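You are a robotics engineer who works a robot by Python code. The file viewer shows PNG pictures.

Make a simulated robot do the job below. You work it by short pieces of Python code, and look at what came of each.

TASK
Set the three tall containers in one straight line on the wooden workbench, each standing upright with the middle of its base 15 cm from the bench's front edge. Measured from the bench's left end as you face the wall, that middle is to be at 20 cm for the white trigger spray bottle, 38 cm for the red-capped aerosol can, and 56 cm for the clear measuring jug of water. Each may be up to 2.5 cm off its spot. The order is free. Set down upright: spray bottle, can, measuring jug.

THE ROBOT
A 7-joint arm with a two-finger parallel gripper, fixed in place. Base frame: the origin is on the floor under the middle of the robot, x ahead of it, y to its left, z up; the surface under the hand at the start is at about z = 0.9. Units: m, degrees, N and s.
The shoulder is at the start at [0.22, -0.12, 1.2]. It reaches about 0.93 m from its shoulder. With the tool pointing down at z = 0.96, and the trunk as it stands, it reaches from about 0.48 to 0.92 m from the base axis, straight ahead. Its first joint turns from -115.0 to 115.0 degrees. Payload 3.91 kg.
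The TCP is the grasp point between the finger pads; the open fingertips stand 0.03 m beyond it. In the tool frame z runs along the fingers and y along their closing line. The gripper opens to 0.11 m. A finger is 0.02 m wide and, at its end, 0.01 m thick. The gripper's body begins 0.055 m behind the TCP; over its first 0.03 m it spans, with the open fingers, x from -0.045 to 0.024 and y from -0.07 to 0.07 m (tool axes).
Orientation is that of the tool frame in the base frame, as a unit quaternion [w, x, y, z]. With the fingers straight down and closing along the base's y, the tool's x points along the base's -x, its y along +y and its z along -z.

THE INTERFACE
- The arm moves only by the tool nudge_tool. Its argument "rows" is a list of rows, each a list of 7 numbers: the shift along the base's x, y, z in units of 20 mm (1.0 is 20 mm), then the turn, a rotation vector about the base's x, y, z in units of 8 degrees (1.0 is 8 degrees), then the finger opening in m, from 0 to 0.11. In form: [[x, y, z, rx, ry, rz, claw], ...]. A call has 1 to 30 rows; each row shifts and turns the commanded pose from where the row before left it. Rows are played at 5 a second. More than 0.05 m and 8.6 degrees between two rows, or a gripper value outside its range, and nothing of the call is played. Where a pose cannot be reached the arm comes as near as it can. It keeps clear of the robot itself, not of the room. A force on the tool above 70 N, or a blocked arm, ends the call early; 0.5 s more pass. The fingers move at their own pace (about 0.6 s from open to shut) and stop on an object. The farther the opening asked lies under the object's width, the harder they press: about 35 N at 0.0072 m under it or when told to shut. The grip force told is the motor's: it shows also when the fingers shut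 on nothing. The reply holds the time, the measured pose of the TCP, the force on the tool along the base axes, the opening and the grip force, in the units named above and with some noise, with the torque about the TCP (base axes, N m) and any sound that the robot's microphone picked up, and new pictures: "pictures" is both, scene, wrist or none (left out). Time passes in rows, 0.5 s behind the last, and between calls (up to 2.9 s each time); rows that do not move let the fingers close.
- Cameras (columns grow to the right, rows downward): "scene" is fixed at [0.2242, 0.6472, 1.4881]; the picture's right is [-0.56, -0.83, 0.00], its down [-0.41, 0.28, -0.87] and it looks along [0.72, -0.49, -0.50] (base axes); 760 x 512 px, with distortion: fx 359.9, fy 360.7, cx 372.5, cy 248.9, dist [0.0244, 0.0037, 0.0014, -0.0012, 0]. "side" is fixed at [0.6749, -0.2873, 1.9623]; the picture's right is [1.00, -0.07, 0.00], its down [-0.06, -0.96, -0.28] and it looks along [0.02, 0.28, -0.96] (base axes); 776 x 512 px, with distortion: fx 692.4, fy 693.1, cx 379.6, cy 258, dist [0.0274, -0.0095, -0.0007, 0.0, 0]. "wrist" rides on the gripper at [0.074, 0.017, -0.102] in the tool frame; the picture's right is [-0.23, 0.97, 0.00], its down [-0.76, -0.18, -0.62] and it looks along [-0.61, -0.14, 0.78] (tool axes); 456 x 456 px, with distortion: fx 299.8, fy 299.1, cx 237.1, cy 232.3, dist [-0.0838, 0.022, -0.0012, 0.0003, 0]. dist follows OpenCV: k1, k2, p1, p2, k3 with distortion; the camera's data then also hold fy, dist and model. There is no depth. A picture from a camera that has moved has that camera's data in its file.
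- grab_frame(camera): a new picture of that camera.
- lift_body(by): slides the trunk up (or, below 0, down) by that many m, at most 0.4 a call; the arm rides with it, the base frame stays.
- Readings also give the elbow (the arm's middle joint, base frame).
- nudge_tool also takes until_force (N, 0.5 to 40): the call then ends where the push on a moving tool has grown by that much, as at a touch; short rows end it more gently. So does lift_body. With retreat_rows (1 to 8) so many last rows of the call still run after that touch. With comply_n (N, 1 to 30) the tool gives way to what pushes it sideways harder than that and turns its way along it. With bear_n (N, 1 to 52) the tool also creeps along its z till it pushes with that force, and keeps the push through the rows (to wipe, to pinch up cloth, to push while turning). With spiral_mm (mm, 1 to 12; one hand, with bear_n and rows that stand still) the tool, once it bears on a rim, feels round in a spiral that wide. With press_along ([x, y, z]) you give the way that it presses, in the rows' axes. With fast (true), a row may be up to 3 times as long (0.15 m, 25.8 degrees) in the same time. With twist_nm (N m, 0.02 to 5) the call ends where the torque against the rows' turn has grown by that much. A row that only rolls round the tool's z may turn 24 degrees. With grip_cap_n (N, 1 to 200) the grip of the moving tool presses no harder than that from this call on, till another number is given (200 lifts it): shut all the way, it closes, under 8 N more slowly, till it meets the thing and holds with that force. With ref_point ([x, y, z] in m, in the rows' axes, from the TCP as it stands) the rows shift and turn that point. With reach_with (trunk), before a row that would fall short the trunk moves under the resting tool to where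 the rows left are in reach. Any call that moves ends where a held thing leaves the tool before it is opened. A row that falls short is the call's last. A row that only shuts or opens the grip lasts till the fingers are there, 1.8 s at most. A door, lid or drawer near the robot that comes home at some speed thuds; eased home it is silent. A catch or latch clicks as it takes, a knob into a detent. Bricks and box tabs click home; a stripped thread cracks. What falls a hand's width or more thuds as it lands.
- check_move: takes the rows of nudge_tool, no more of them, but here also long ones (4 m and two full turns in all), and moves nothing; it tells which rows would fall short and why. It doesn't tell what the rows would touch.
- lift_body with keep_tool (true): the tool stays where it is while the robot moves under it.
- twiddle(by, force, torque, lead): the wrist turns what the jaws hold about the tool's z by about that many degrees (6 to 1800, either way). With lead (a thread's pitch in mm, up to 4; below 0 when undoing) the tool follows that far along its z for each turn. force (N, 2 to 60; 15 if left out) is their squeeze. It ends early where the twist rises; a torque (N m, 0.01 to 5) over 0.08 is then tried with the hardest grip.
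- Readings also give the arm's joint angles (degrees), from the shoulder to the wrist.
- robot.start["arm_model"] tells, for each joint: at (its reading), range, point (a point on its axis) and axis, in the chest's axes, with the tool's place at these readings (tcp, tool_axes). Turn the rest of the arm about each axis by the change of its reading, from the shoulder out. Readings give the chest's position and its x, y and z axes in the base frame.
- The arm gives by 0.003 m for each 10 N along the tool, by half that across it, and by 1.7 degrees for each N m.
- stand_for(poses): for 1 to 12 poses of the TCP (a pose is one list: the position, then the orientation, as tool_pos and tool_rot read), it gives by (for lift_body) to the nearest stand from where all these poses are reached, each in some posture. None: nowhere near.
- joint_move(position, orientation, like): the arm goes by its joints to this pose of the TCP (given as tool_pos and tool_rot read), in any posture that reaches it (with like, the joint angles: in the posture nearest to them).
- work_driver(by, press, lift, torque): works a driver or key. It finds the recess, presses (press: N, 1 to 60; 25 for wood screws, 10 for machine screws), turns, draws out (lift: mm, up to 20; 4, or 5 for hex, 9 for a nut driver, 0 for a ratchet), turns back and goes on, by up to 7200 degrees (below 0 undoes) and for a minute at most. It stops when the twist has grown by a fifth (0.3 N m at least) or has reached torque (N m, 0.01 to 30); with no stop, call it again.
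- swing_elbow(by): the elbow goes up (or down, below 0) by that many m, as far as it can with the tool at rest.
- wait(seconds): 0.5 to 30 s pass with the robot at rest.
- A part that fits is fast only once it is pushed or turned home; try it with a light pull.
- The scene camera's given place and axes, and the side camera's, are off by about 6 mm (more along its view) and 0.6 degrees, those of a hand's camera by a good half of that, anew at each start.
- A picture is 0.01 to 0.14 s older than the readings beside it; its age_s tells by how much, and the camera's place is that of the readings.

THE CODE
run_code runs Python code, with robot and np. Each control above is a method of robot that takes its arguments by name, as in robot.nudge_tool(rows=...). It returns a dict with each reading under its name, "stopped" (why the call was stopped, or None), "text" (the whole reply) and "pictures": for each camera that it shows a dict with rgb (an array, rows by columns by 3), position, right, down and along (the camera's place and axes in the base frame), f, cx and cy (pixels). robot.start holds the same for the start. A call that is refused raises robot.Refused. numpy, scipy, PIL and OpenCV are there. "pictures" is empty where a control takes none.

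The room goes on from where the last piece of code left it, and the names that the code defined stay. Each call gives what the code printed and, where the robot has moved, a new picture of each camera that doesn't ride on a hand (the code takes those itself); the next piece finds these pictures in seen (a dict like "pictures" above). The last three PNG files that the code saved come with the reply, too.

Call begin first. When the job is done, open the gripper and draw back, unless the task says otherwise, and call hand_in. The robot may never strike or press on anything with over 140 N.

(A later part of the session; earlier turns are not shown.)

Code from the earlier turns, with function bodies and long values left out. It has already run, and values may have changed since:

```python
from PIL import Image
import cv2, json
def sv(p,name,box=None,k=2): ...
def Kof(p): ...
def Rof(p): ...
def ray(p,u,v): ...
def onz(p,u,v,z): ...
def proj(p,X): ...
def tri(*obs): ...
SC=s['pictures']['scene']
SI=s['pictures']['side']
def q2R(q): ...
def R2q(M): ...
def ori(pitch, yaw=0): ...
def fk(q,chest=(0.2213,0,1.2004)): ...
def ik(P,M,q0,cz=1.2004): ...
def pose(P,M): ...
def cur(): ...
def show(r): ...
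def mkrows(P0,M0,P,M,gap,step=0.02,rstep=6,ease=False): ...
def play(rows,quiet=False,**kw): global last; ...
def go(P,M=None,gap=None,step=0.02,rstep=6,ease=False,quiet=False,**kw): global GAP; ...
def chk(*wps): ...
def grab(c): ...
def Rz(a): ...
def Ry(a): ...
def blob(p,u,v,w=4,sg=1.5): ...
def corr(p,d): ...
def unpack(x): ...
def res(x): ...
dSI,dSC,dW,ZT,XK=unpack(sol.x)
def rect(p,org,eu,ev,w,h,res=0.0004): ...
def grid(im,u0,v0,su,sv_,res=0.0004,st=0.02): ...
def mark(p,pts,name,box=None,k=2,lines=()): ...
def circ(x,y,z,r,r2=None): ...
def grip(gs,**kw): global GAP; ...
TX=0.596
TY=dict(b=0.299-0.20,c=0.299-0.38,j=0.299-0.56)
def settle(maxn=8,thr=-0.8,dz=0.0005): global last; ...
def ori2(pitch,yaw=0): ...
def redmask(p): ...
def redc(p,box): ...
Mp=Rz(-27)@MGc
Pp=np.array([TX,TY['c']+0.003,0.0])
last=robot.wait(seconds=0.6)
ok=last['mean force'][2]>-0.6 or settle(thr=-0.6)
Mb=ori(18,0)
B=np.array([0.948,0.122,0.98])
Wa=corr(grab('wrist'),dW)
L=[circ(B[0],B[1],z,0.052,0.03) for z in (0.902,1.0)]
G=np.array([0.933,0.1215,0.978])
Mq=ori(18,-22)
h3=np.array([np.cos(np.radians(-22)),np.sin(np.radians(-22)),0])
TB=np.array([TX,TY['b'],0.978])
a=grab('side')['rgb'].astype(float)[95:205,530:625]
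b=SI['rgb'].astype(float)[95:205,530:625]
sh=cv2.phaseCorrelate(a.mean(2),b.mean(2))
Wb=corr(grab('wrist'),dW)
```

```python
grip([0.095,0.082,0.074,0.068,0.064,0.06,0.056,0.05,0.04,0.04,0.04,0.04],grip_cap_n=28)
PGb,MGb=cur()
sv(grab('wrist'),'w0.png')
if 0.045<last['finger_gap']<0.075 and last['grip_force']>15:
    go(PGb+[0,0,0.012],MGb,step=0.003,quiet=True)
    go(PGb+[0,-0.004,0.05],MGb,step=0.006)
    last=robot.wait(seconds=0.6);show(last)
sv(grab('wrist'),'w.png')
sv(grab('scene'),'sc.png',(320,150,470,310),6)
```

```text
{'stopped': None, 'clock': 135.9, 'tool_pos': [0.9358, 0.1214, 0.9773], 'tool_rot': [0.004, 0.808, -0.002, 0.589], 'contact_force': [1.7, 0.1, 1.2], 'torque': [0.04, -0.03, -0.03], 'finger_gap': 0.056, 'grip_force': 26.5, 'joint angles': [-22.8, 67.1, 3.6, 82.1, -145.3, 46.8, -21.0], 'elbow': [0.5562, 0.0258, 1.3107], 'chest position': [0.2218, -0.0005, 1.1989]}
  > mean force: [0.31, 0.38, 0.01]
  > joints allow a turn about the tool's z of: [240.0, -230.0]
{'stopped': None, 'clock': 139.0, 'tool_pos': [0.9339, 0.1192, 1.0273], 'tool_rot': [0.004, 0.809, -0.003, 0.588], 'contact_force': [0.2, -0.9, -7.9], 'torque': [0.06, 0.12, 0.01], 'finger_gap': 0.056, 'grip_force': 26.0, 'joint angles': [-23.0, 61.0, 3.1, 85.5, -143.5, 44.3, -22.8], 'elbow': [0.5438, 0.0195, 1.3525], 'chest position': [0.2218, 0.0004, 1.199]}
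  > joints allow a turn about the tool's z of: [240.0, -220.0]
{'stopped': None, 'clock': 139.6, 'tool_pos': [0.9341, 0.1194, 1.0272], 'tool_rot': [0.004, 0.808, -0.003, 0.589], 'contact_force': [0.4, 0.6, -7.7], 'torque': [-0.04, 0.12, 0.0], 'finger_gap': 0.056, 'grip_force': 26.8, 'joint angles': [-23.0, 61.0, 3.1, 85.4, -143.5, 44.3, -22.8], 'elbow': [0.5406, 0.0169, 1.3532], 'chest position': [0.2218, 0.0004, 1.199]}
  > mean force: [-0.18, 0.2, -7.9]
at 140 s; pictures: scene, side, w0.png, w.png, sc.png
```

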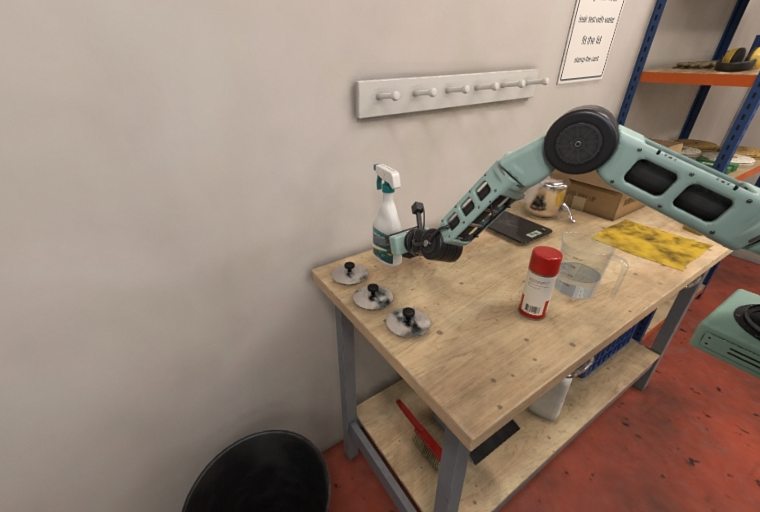

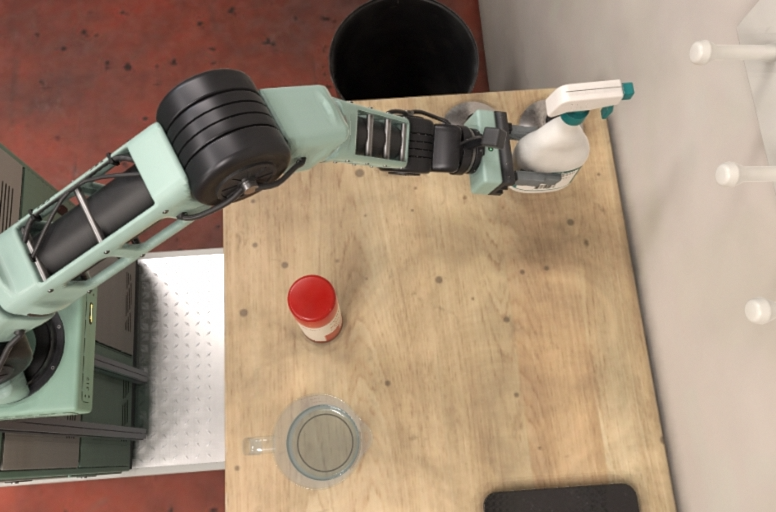

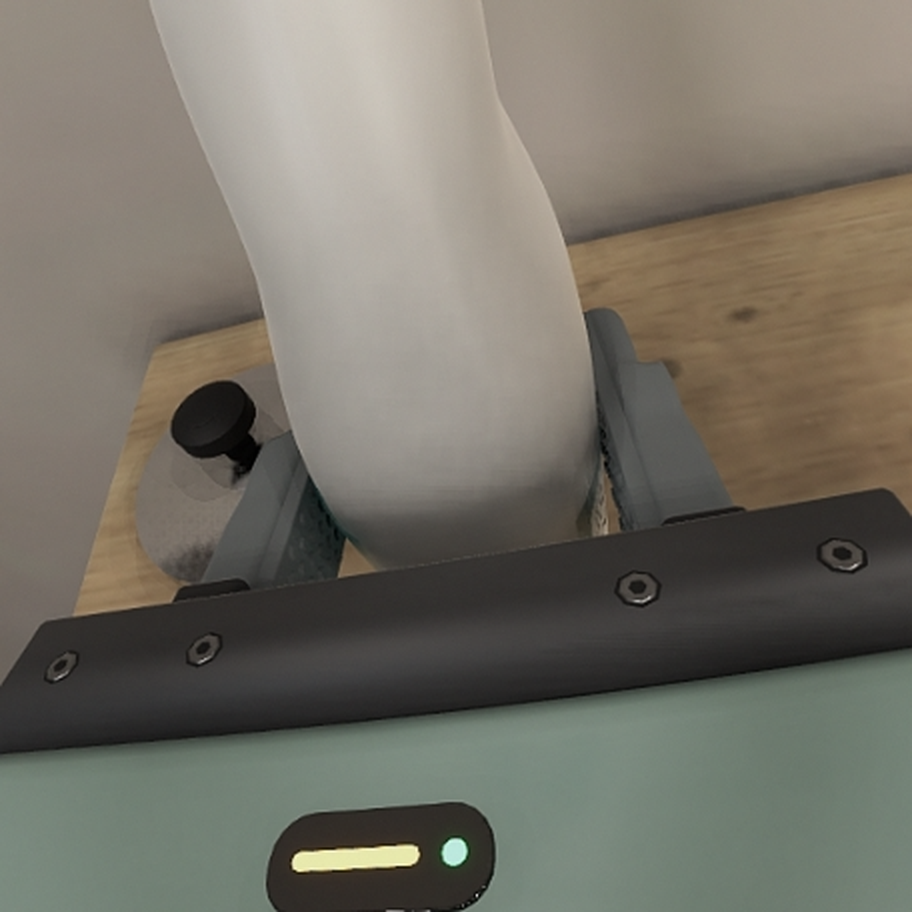

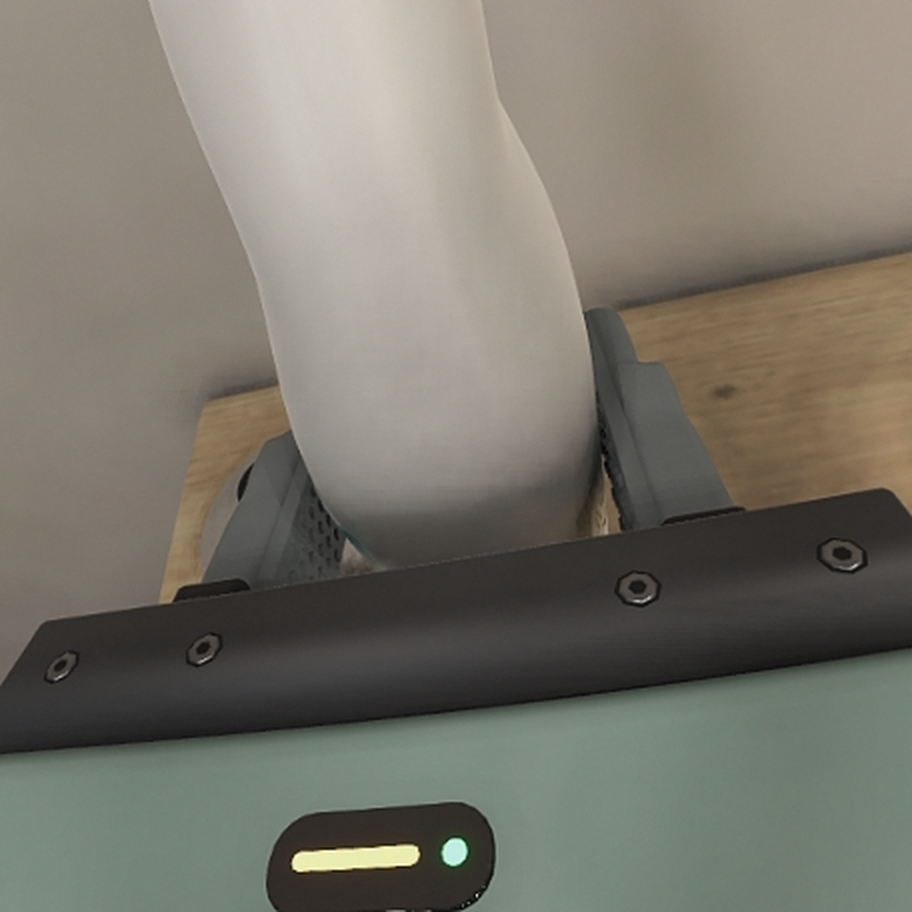

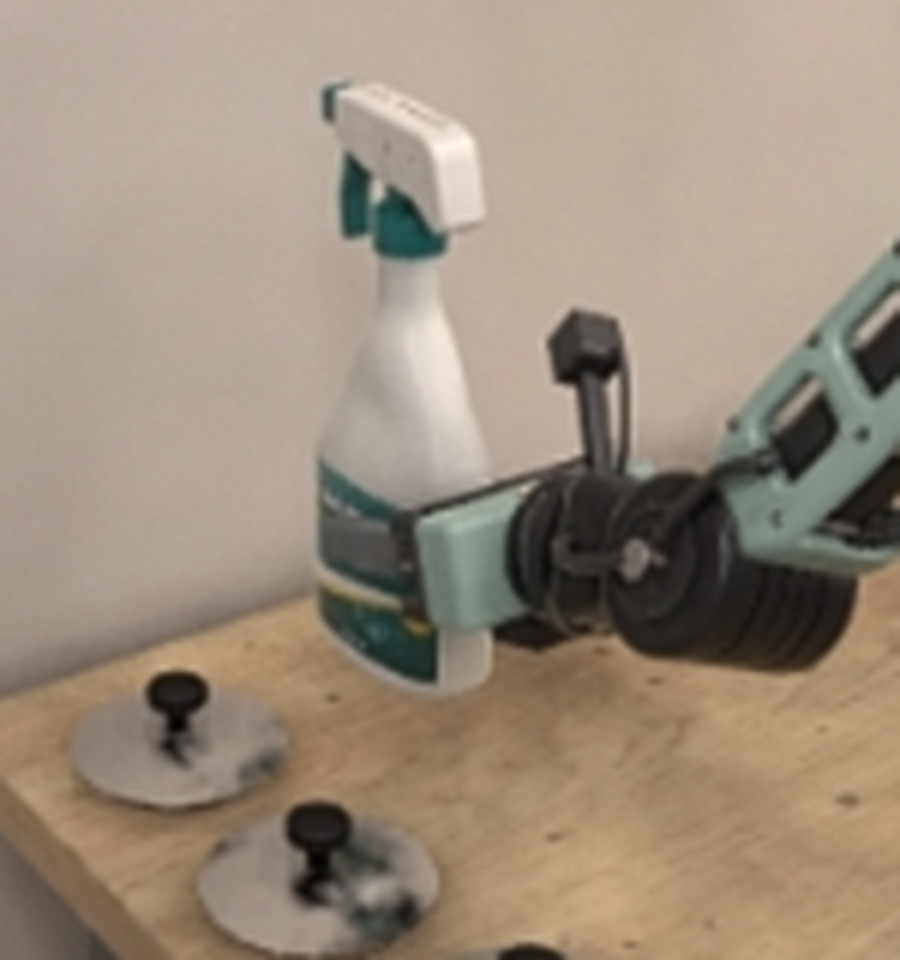

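```python
Mq=Rz(-22)@MGb
PB=TB-0.013*h3
go((0.76,0.105,1.027),Rz(-6)@MGb,step=0.014,ease=True,quiet=True)
go((PB[0],PB[1],1.01),Mq,step=0.013,ease=True)
def ell(x,y,z,a,b,yaw):
    E=circ(0,0,0,a,b)@Rz(yaw).T;return E+[x,y,z]
L=[ell(TX,TY['b'],z,0.052,0.029,-22) for z in (0.935,1.033)]
mark(corr(grab('side'),dSI),[],'si.png',(200,60,440,280),4,lines=L)
sv(grab('wrist'),'w.png')
```

```text
{'stopped': None, 'clock': 149.0, 'tool_pos': [0.5845, 0.1047, 1.0119], 'tool_rot': [0.118, 0.795, -0.155, 0.574], 'contact_force': [0.0, 0.3, -7.8], 'torque': [0.05, 0.12, 0.03], 'finger_gap': 0.056, 'grip_force': 26.3, 'joint angles': [-43.0, 52.0, 17.2, 130.7, -103.0, 85.3, -2.3], 'elbow': [0.4519, 0.1081, 1.4075], 'chest position': [0.2206, -0.0001, 1.2]}
  > joints allow a turn about the tool's z of: [180.0, -170.0]
at 149 s; pictures: scene, side, si.png, w.png
```

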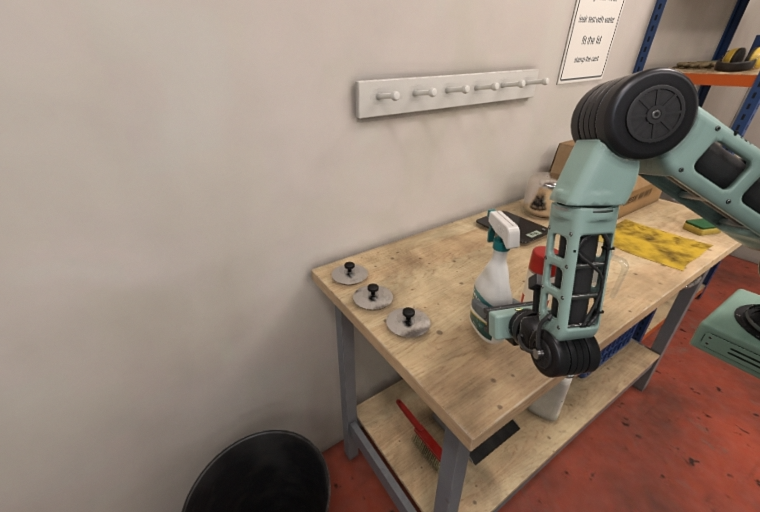

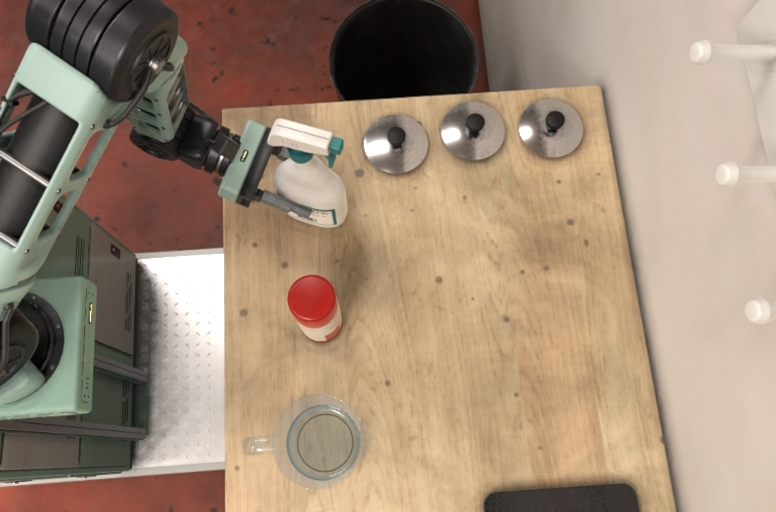

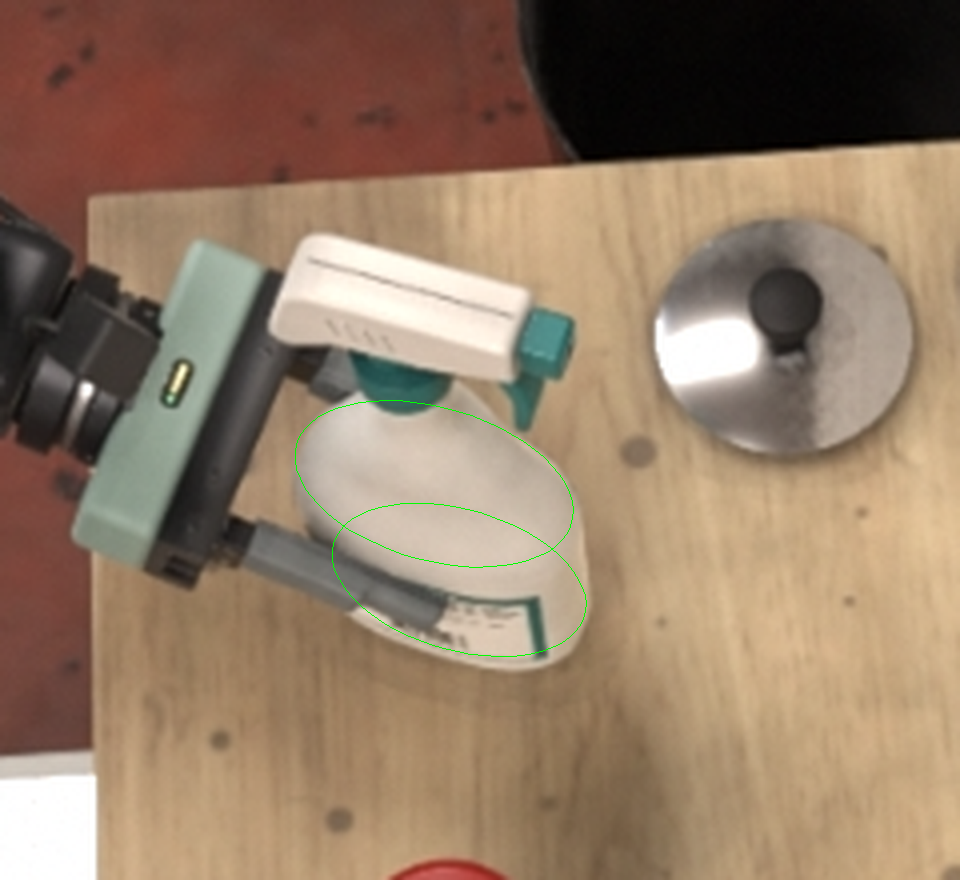

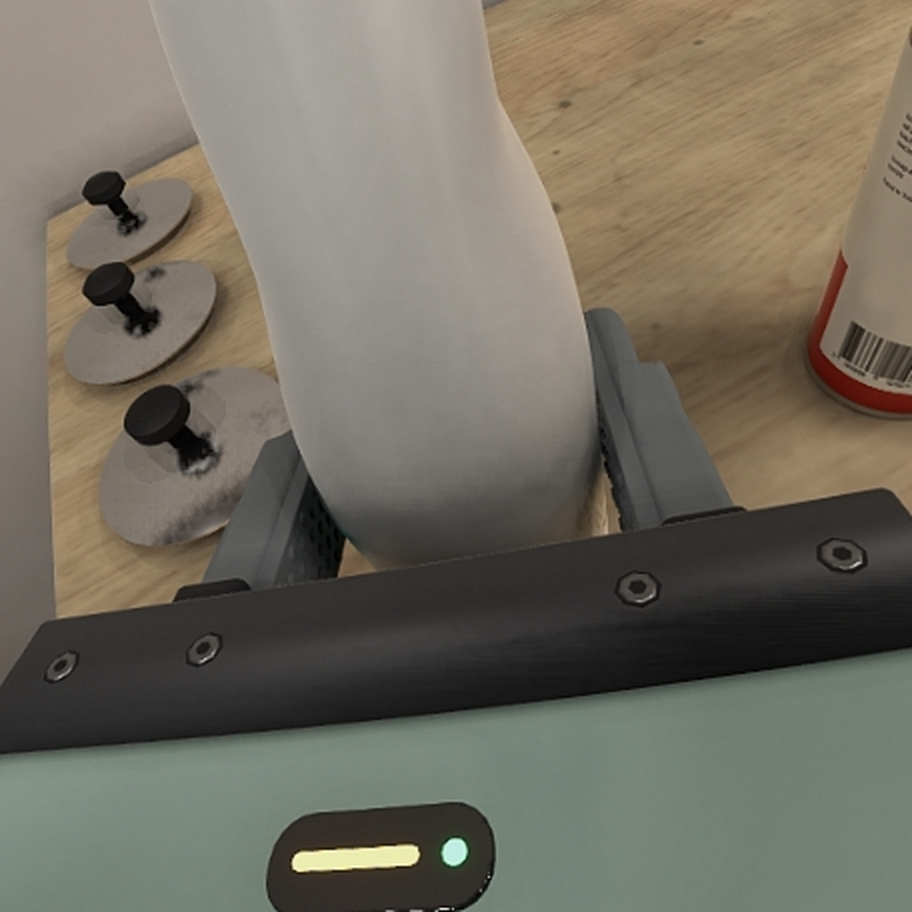

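```python
Pp=np.array([PB[0],PB[1]+0.001,0.0])
go(Pp+[0,0,0.986],Mq,step=0.004,until_force=5)
go(Pp+[0,0,0.972],Mq,step=0.0007,until_force=6)
last=robot.wait(seconds=0.6);show(last)
ok=last['mean force'][2]>-1.0 or settle(thr=-1.0)
print(ok)
if ok and last['tool_pos'][2]<0.982:
    grip([0.05,0.054,0.058,0.062,0.068,0.078,0.095,0.11,0.11])
    P0,M0=cur()
    go(P0-0.11*h3+[0,0,0.02],M0,step=0.007)
sv(grab('wrist'),'w.png')
```

```text
{'stopped': None, 'clock': 150.9, 'tool_pos': [0.5819, 0.1028, 0.9858], 'tool_rot': [0.116, 0.792, -0.155, 0.578], 'contact_force': [-0.1, -0.2, -7.8], 'torque': [0.03, 0.1, -0.02], 'finger_gap': 0.056, 'grip_force': 26.3, 'joint angles': [-43.8, 56.4, 15.9, 129.3, -104.3, 86.3, 0.9], 'elbow': [0.4577, 0.1228, 1.3818], 'chest position': [0.2207, -0.0001, 1.2]}
  > joints allow a turn about the tool's z of: [180.0, -170.0]
{'stopped': "stopped in row 14: the force on the tool changed by as much as was asked; the commanded pose now lies on the row's line, as far along as the tool got", 'clock': 154.2, 'tool_pos': [0.5839, 0.1037, 0.9781], 'tool_rot': [0.116, 0.792, -0.156, 0.579], 'contact_force': [0.2, -0.2, -5.8], 'torque': [0.08, -0.03, 0.06], 'finger_gap': 0.056, 'grip_force': 26.7, 'joint angles': [-44.2, 57.8, 15.6, 128.3, -104.5, 86.4, 1.5], 'elbow': [0.4574, 0.1268, 1.374], 'chest position': [0.2206, -0.0001, 1.2]}
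  > joints allow a turn about the tool's z of: [180.0, -170.0]
  > stopped in row 14: the force on the tool changed by as much as was asked; the commanded pose now lies on the row's line, as far along as the tool got
{'stopped': None, 'clock': 154.8, 'tool_pos': [0.5838, 0.1037, 0.9781], 'tool_rot': [0.116, 0.792, -0.156, 0.579], 'contact_force': [0.1, -0.2, -6.7], 'torque': [0.12, 0.01, 0.06], 'finger_gap': 0.056, 'grip_force': 26.6, 'joint angles': [-44.2, 57.8, 15.6, 128.3, -104.5, 86.5, 1.5], 'elbow': [0.4574, 0.1268, 1.374], 'chest position': [0.2206, -0.0001, 1.2]}
  > mean force: [0.31, 0.15, -5.81]
[0.5838, 0.1032, 0.9774] [-0.2, 0.18, -5.78] [0.07, 0.06, 0.01]
[0.5841, 0.1037, 0.9775] [-0.07, -0.41, -5.99] [0.03, 0.06, -0.01]
[0.584, 0.1043, 0.9787] [-0.27, -1.16, -1.88] [0.04, 0.07, -0.03]
[0.5839, 0.1042, 0.9787] [1.15, -0.32, -0.51] [0.06, 0.12, -0.05]
True
{'stopped': None, 'clock': 162.6, 'tool_pos': [0.5826, 0.1038, 0.9789], 'tool_rot': [0.117, 0.792, -0.156, 0.578], 'contact_force': [-0.5, 0.2, -0.5], 'torque': [-0.01, 0.01, 0.01], 'finger_gap': 0.1102, 'grip_force': 0.0, 'joint angles': [-44.2, 57.7, 15.5, 128.3, -104.6, 86.2, 1.4], 'elbow': [0.4589, 0.124, 1.3705], 'chest position': [0.2204, -0.0002, 1.2001]}
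  > mean force: [0.16, 0.19, -1.28]
  > joints allow a turn about the tool's z of: [180.0, -170.0]
{'stopped': None, 'clock': 166.3, 'tool_pos': [0.4807, 0.1466, 0.9967], 'tool_rot': [0.117, 0.792, -0.157, 0.578], 'contact_force': [-0.3, 0.6, -0.2], 'torque': [0.0, -0.01, 0.01], 'finger_gap': 0.1102, 'grip_force': 0.0, 'joint angles': [-54.6, 56.9, 24.3, 129.5, -88.9, 92.4, 4.1], 'elbow': [0.4013, 0.1641, 1.3799], 'chest position': [0.2202, -0.0006, 1.2003]}
  > joints allow a turn about the tool's z of: [160.0, -170.0]
at 166 s; pictures: scene, side, w.png
```

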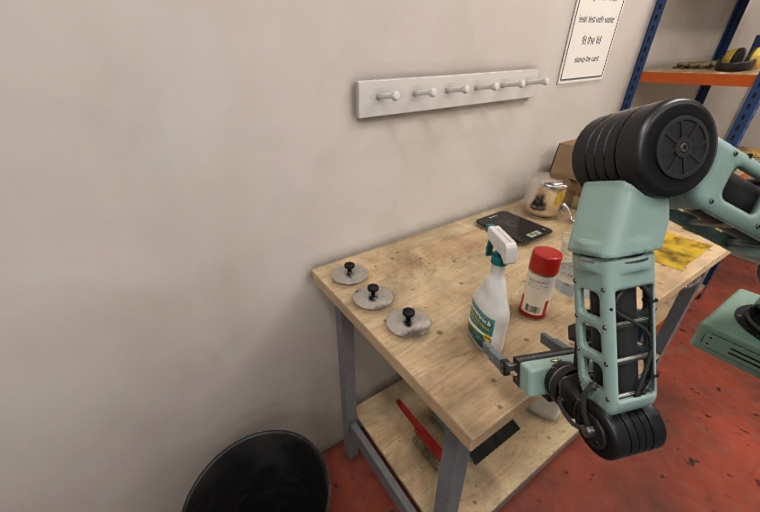

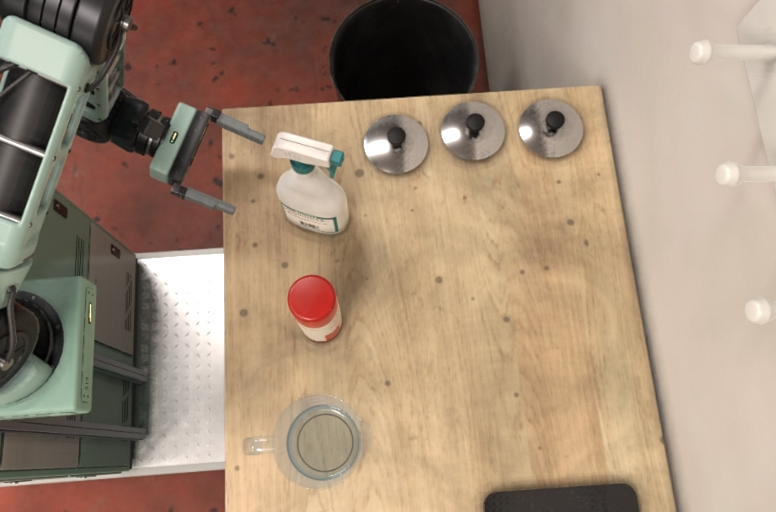

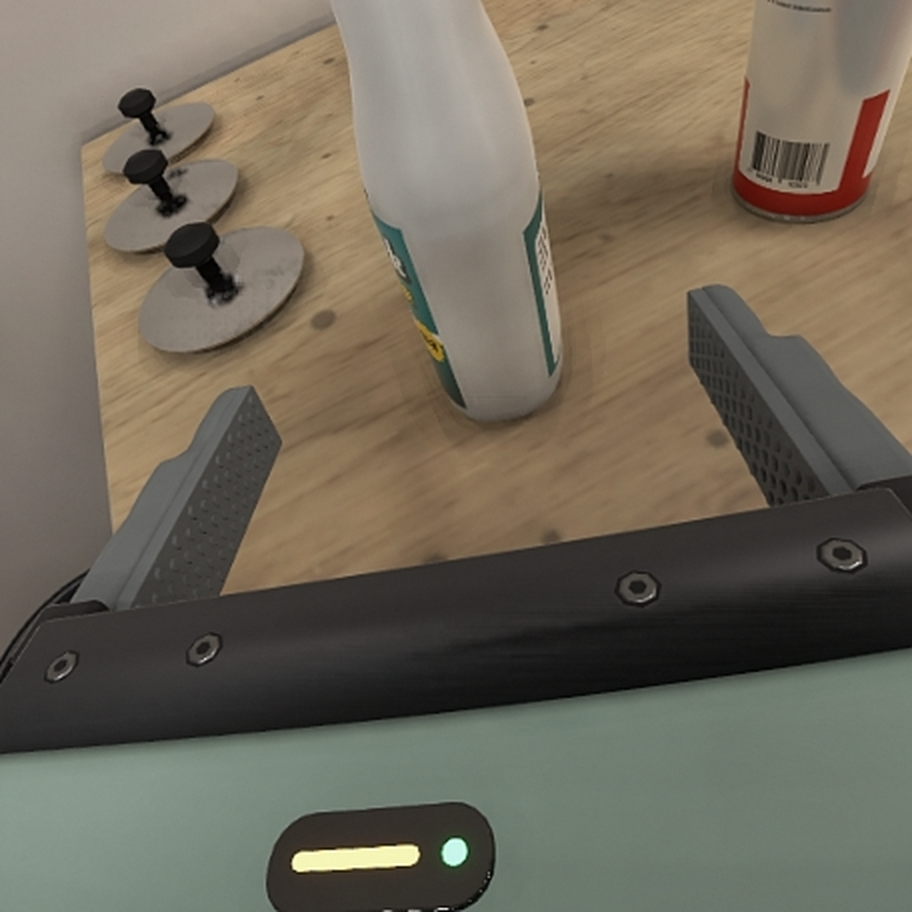

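```python
P0,M0=cur()
chk(((0.465,0.20,1.03),M0),((0.465,0.21,1.30),ori(35,-40)))
go((0.465,0.20,1.03),M0,step=0.012,quiet=True)
go((0.465,0.21,1.30),ori(35,-40),step=0.018)
last=robot.wait(seconds=2)
ci=corr(grab('side'),dSI);cs=corr(grab('scene'),dSC);Wf=corr(grab('wrist'),dW)
z=0.897
c0=onz(ci,222.3,108.8,z);c1=onz(ci,225.3,510,z);e1=(c1-c0)/np.linalg.norm(c1-c0);e2=np.array([-e1[1],e1[0],0])
def rel(X): return 'from left %.1f cm, from front %.1f cm'%(100*(X-c0)@e1,100*(X-c0)@e2)
print('jug',rel(onz(ci,324.9,442.3,0.9)))
top=tri((ci,311.5,296.5),(cs,547,253));print('can',top,rel(top[0]))
L=[ell(TX,TY['b'],z,0.052,0.029,-22),circ(TX,TY['c'],z,0.033),circ(TX,TY['j'],z,0.046)]
mark(ci,[(TX,y,z) for y in TY.values()],'si.png',(200,80,440,512),3,lines=L)
mark(cs,[],'sc.png',(420,200,660,380),5,lines=L)
Image.fromarray(np.vstack([np.hstack([SC['rgb'],cs['rgb']]),np.hstack([SI['rgb'][:,:760],ci['rgb'][:,:760]])])).save('cmp.png')
```

```text
every row is in reach
{'stopped': None, 'clock': 172.1, 'tool_pos': [0.4673, 0.2074, 1.3008], 'tool_rot': [0.158, 0.833, -0.307, 0.432], 'contact_force': [0.3, 0.1, -0.2], 'torque': [0.0, -0.02, 0.05], 'finger_gap': 0.1102, 'grip_force': 0.0, 'joint angles': [-42.9, 19.4, 39.8, 104.5, -54.7, 99.6, -44.1], 'elbow': [0.3174, 0.0026, 1.5514], 'chest position': [0.2213, 0.0004, 1.199]}
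  > joints allow a turn about the tool's z of: [220.0, -130.0]
jug from left 55.8 cm, from front 14.7 cm
can (array([ 0.5973, -0.08  ,  1.0662]), [0.0006, 0.0006]) from left 37.6 cm, from front 15.1 cm
at 174 s; pictures: scene, side, si.png, sc.png, cmp.png
```

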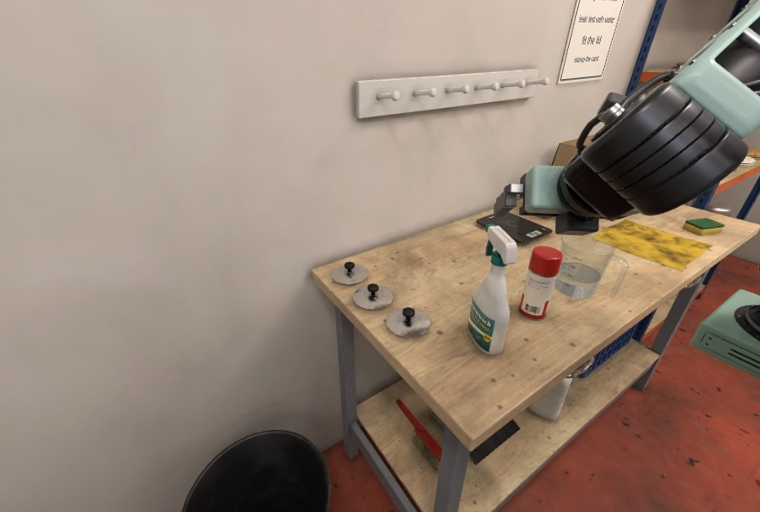

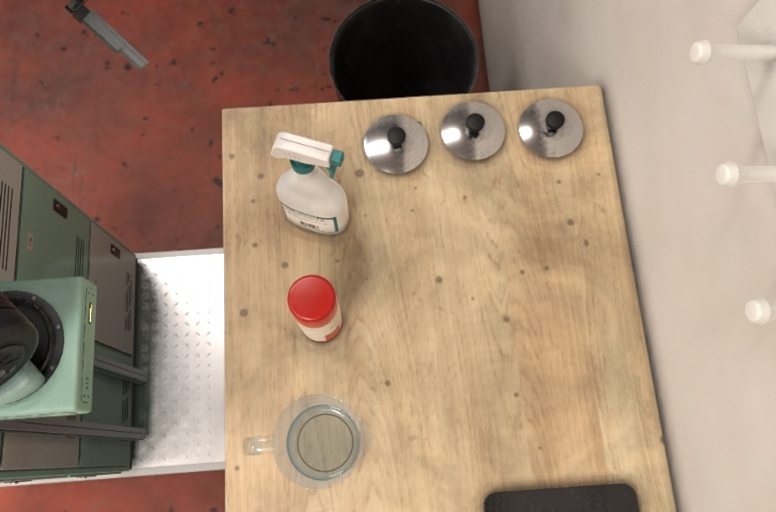

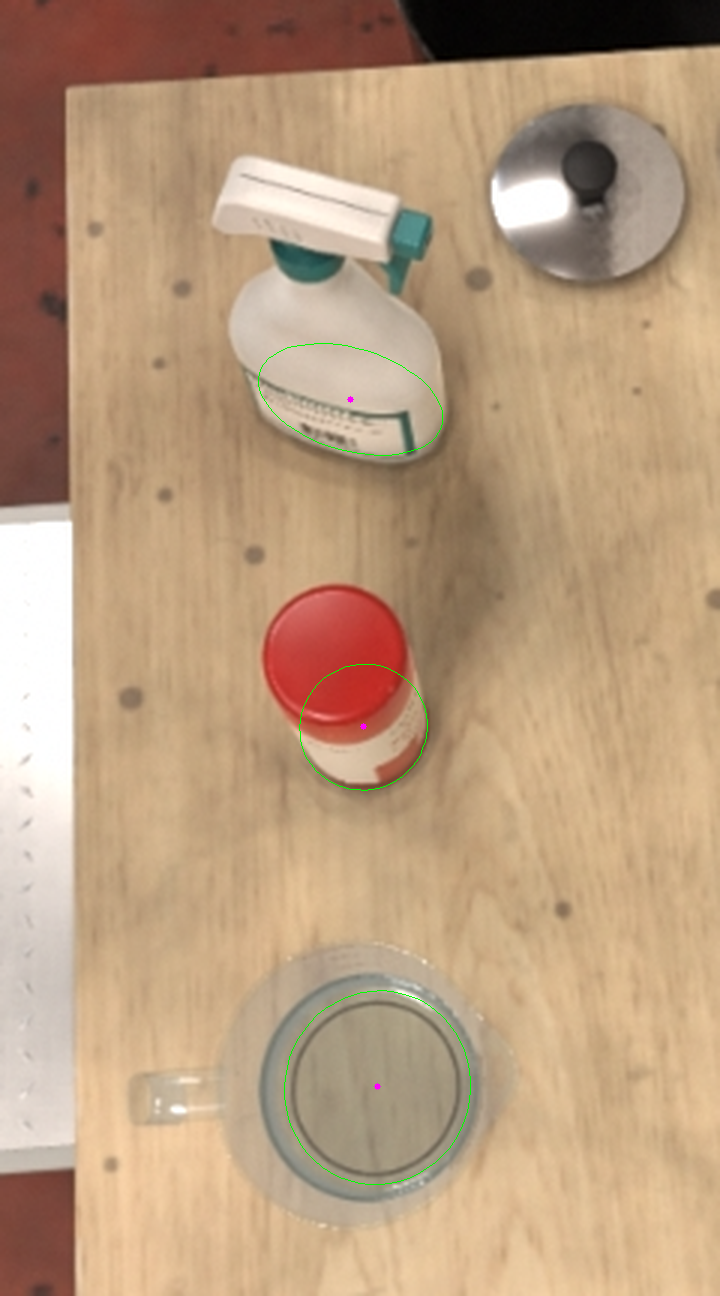

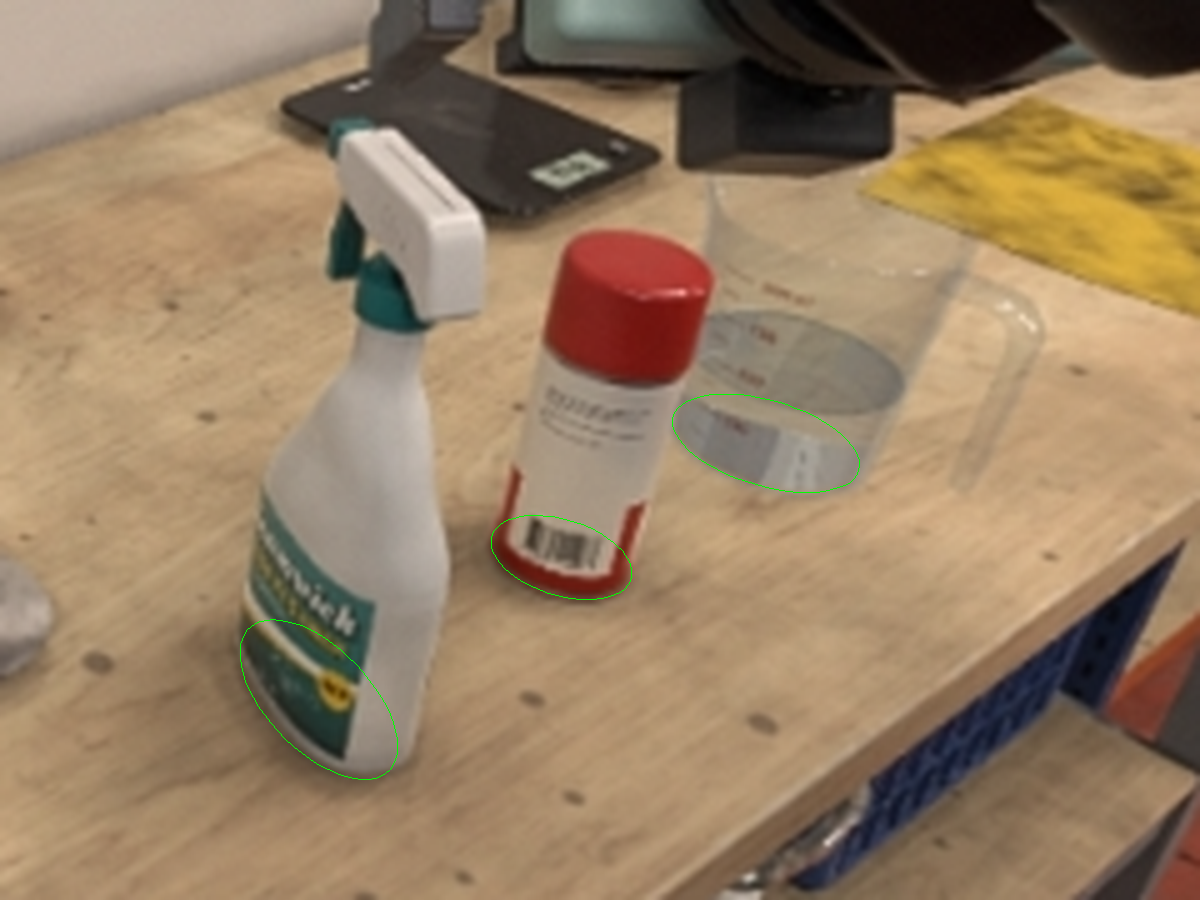

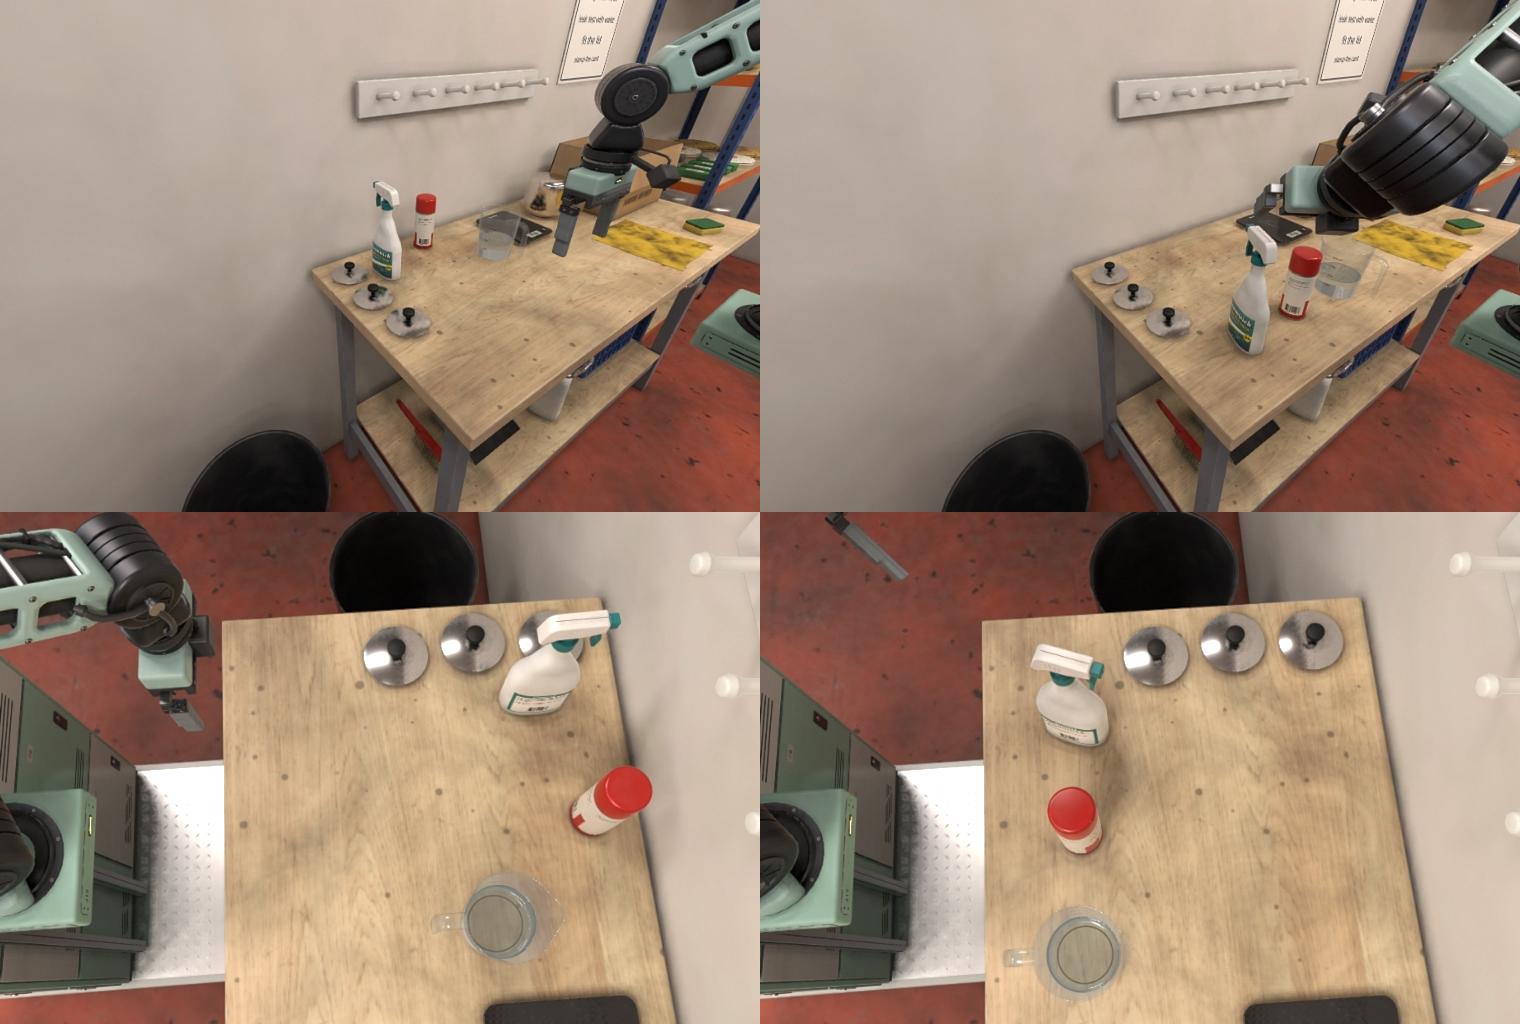

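Request:
hand_in()

```text
Handed in.
```

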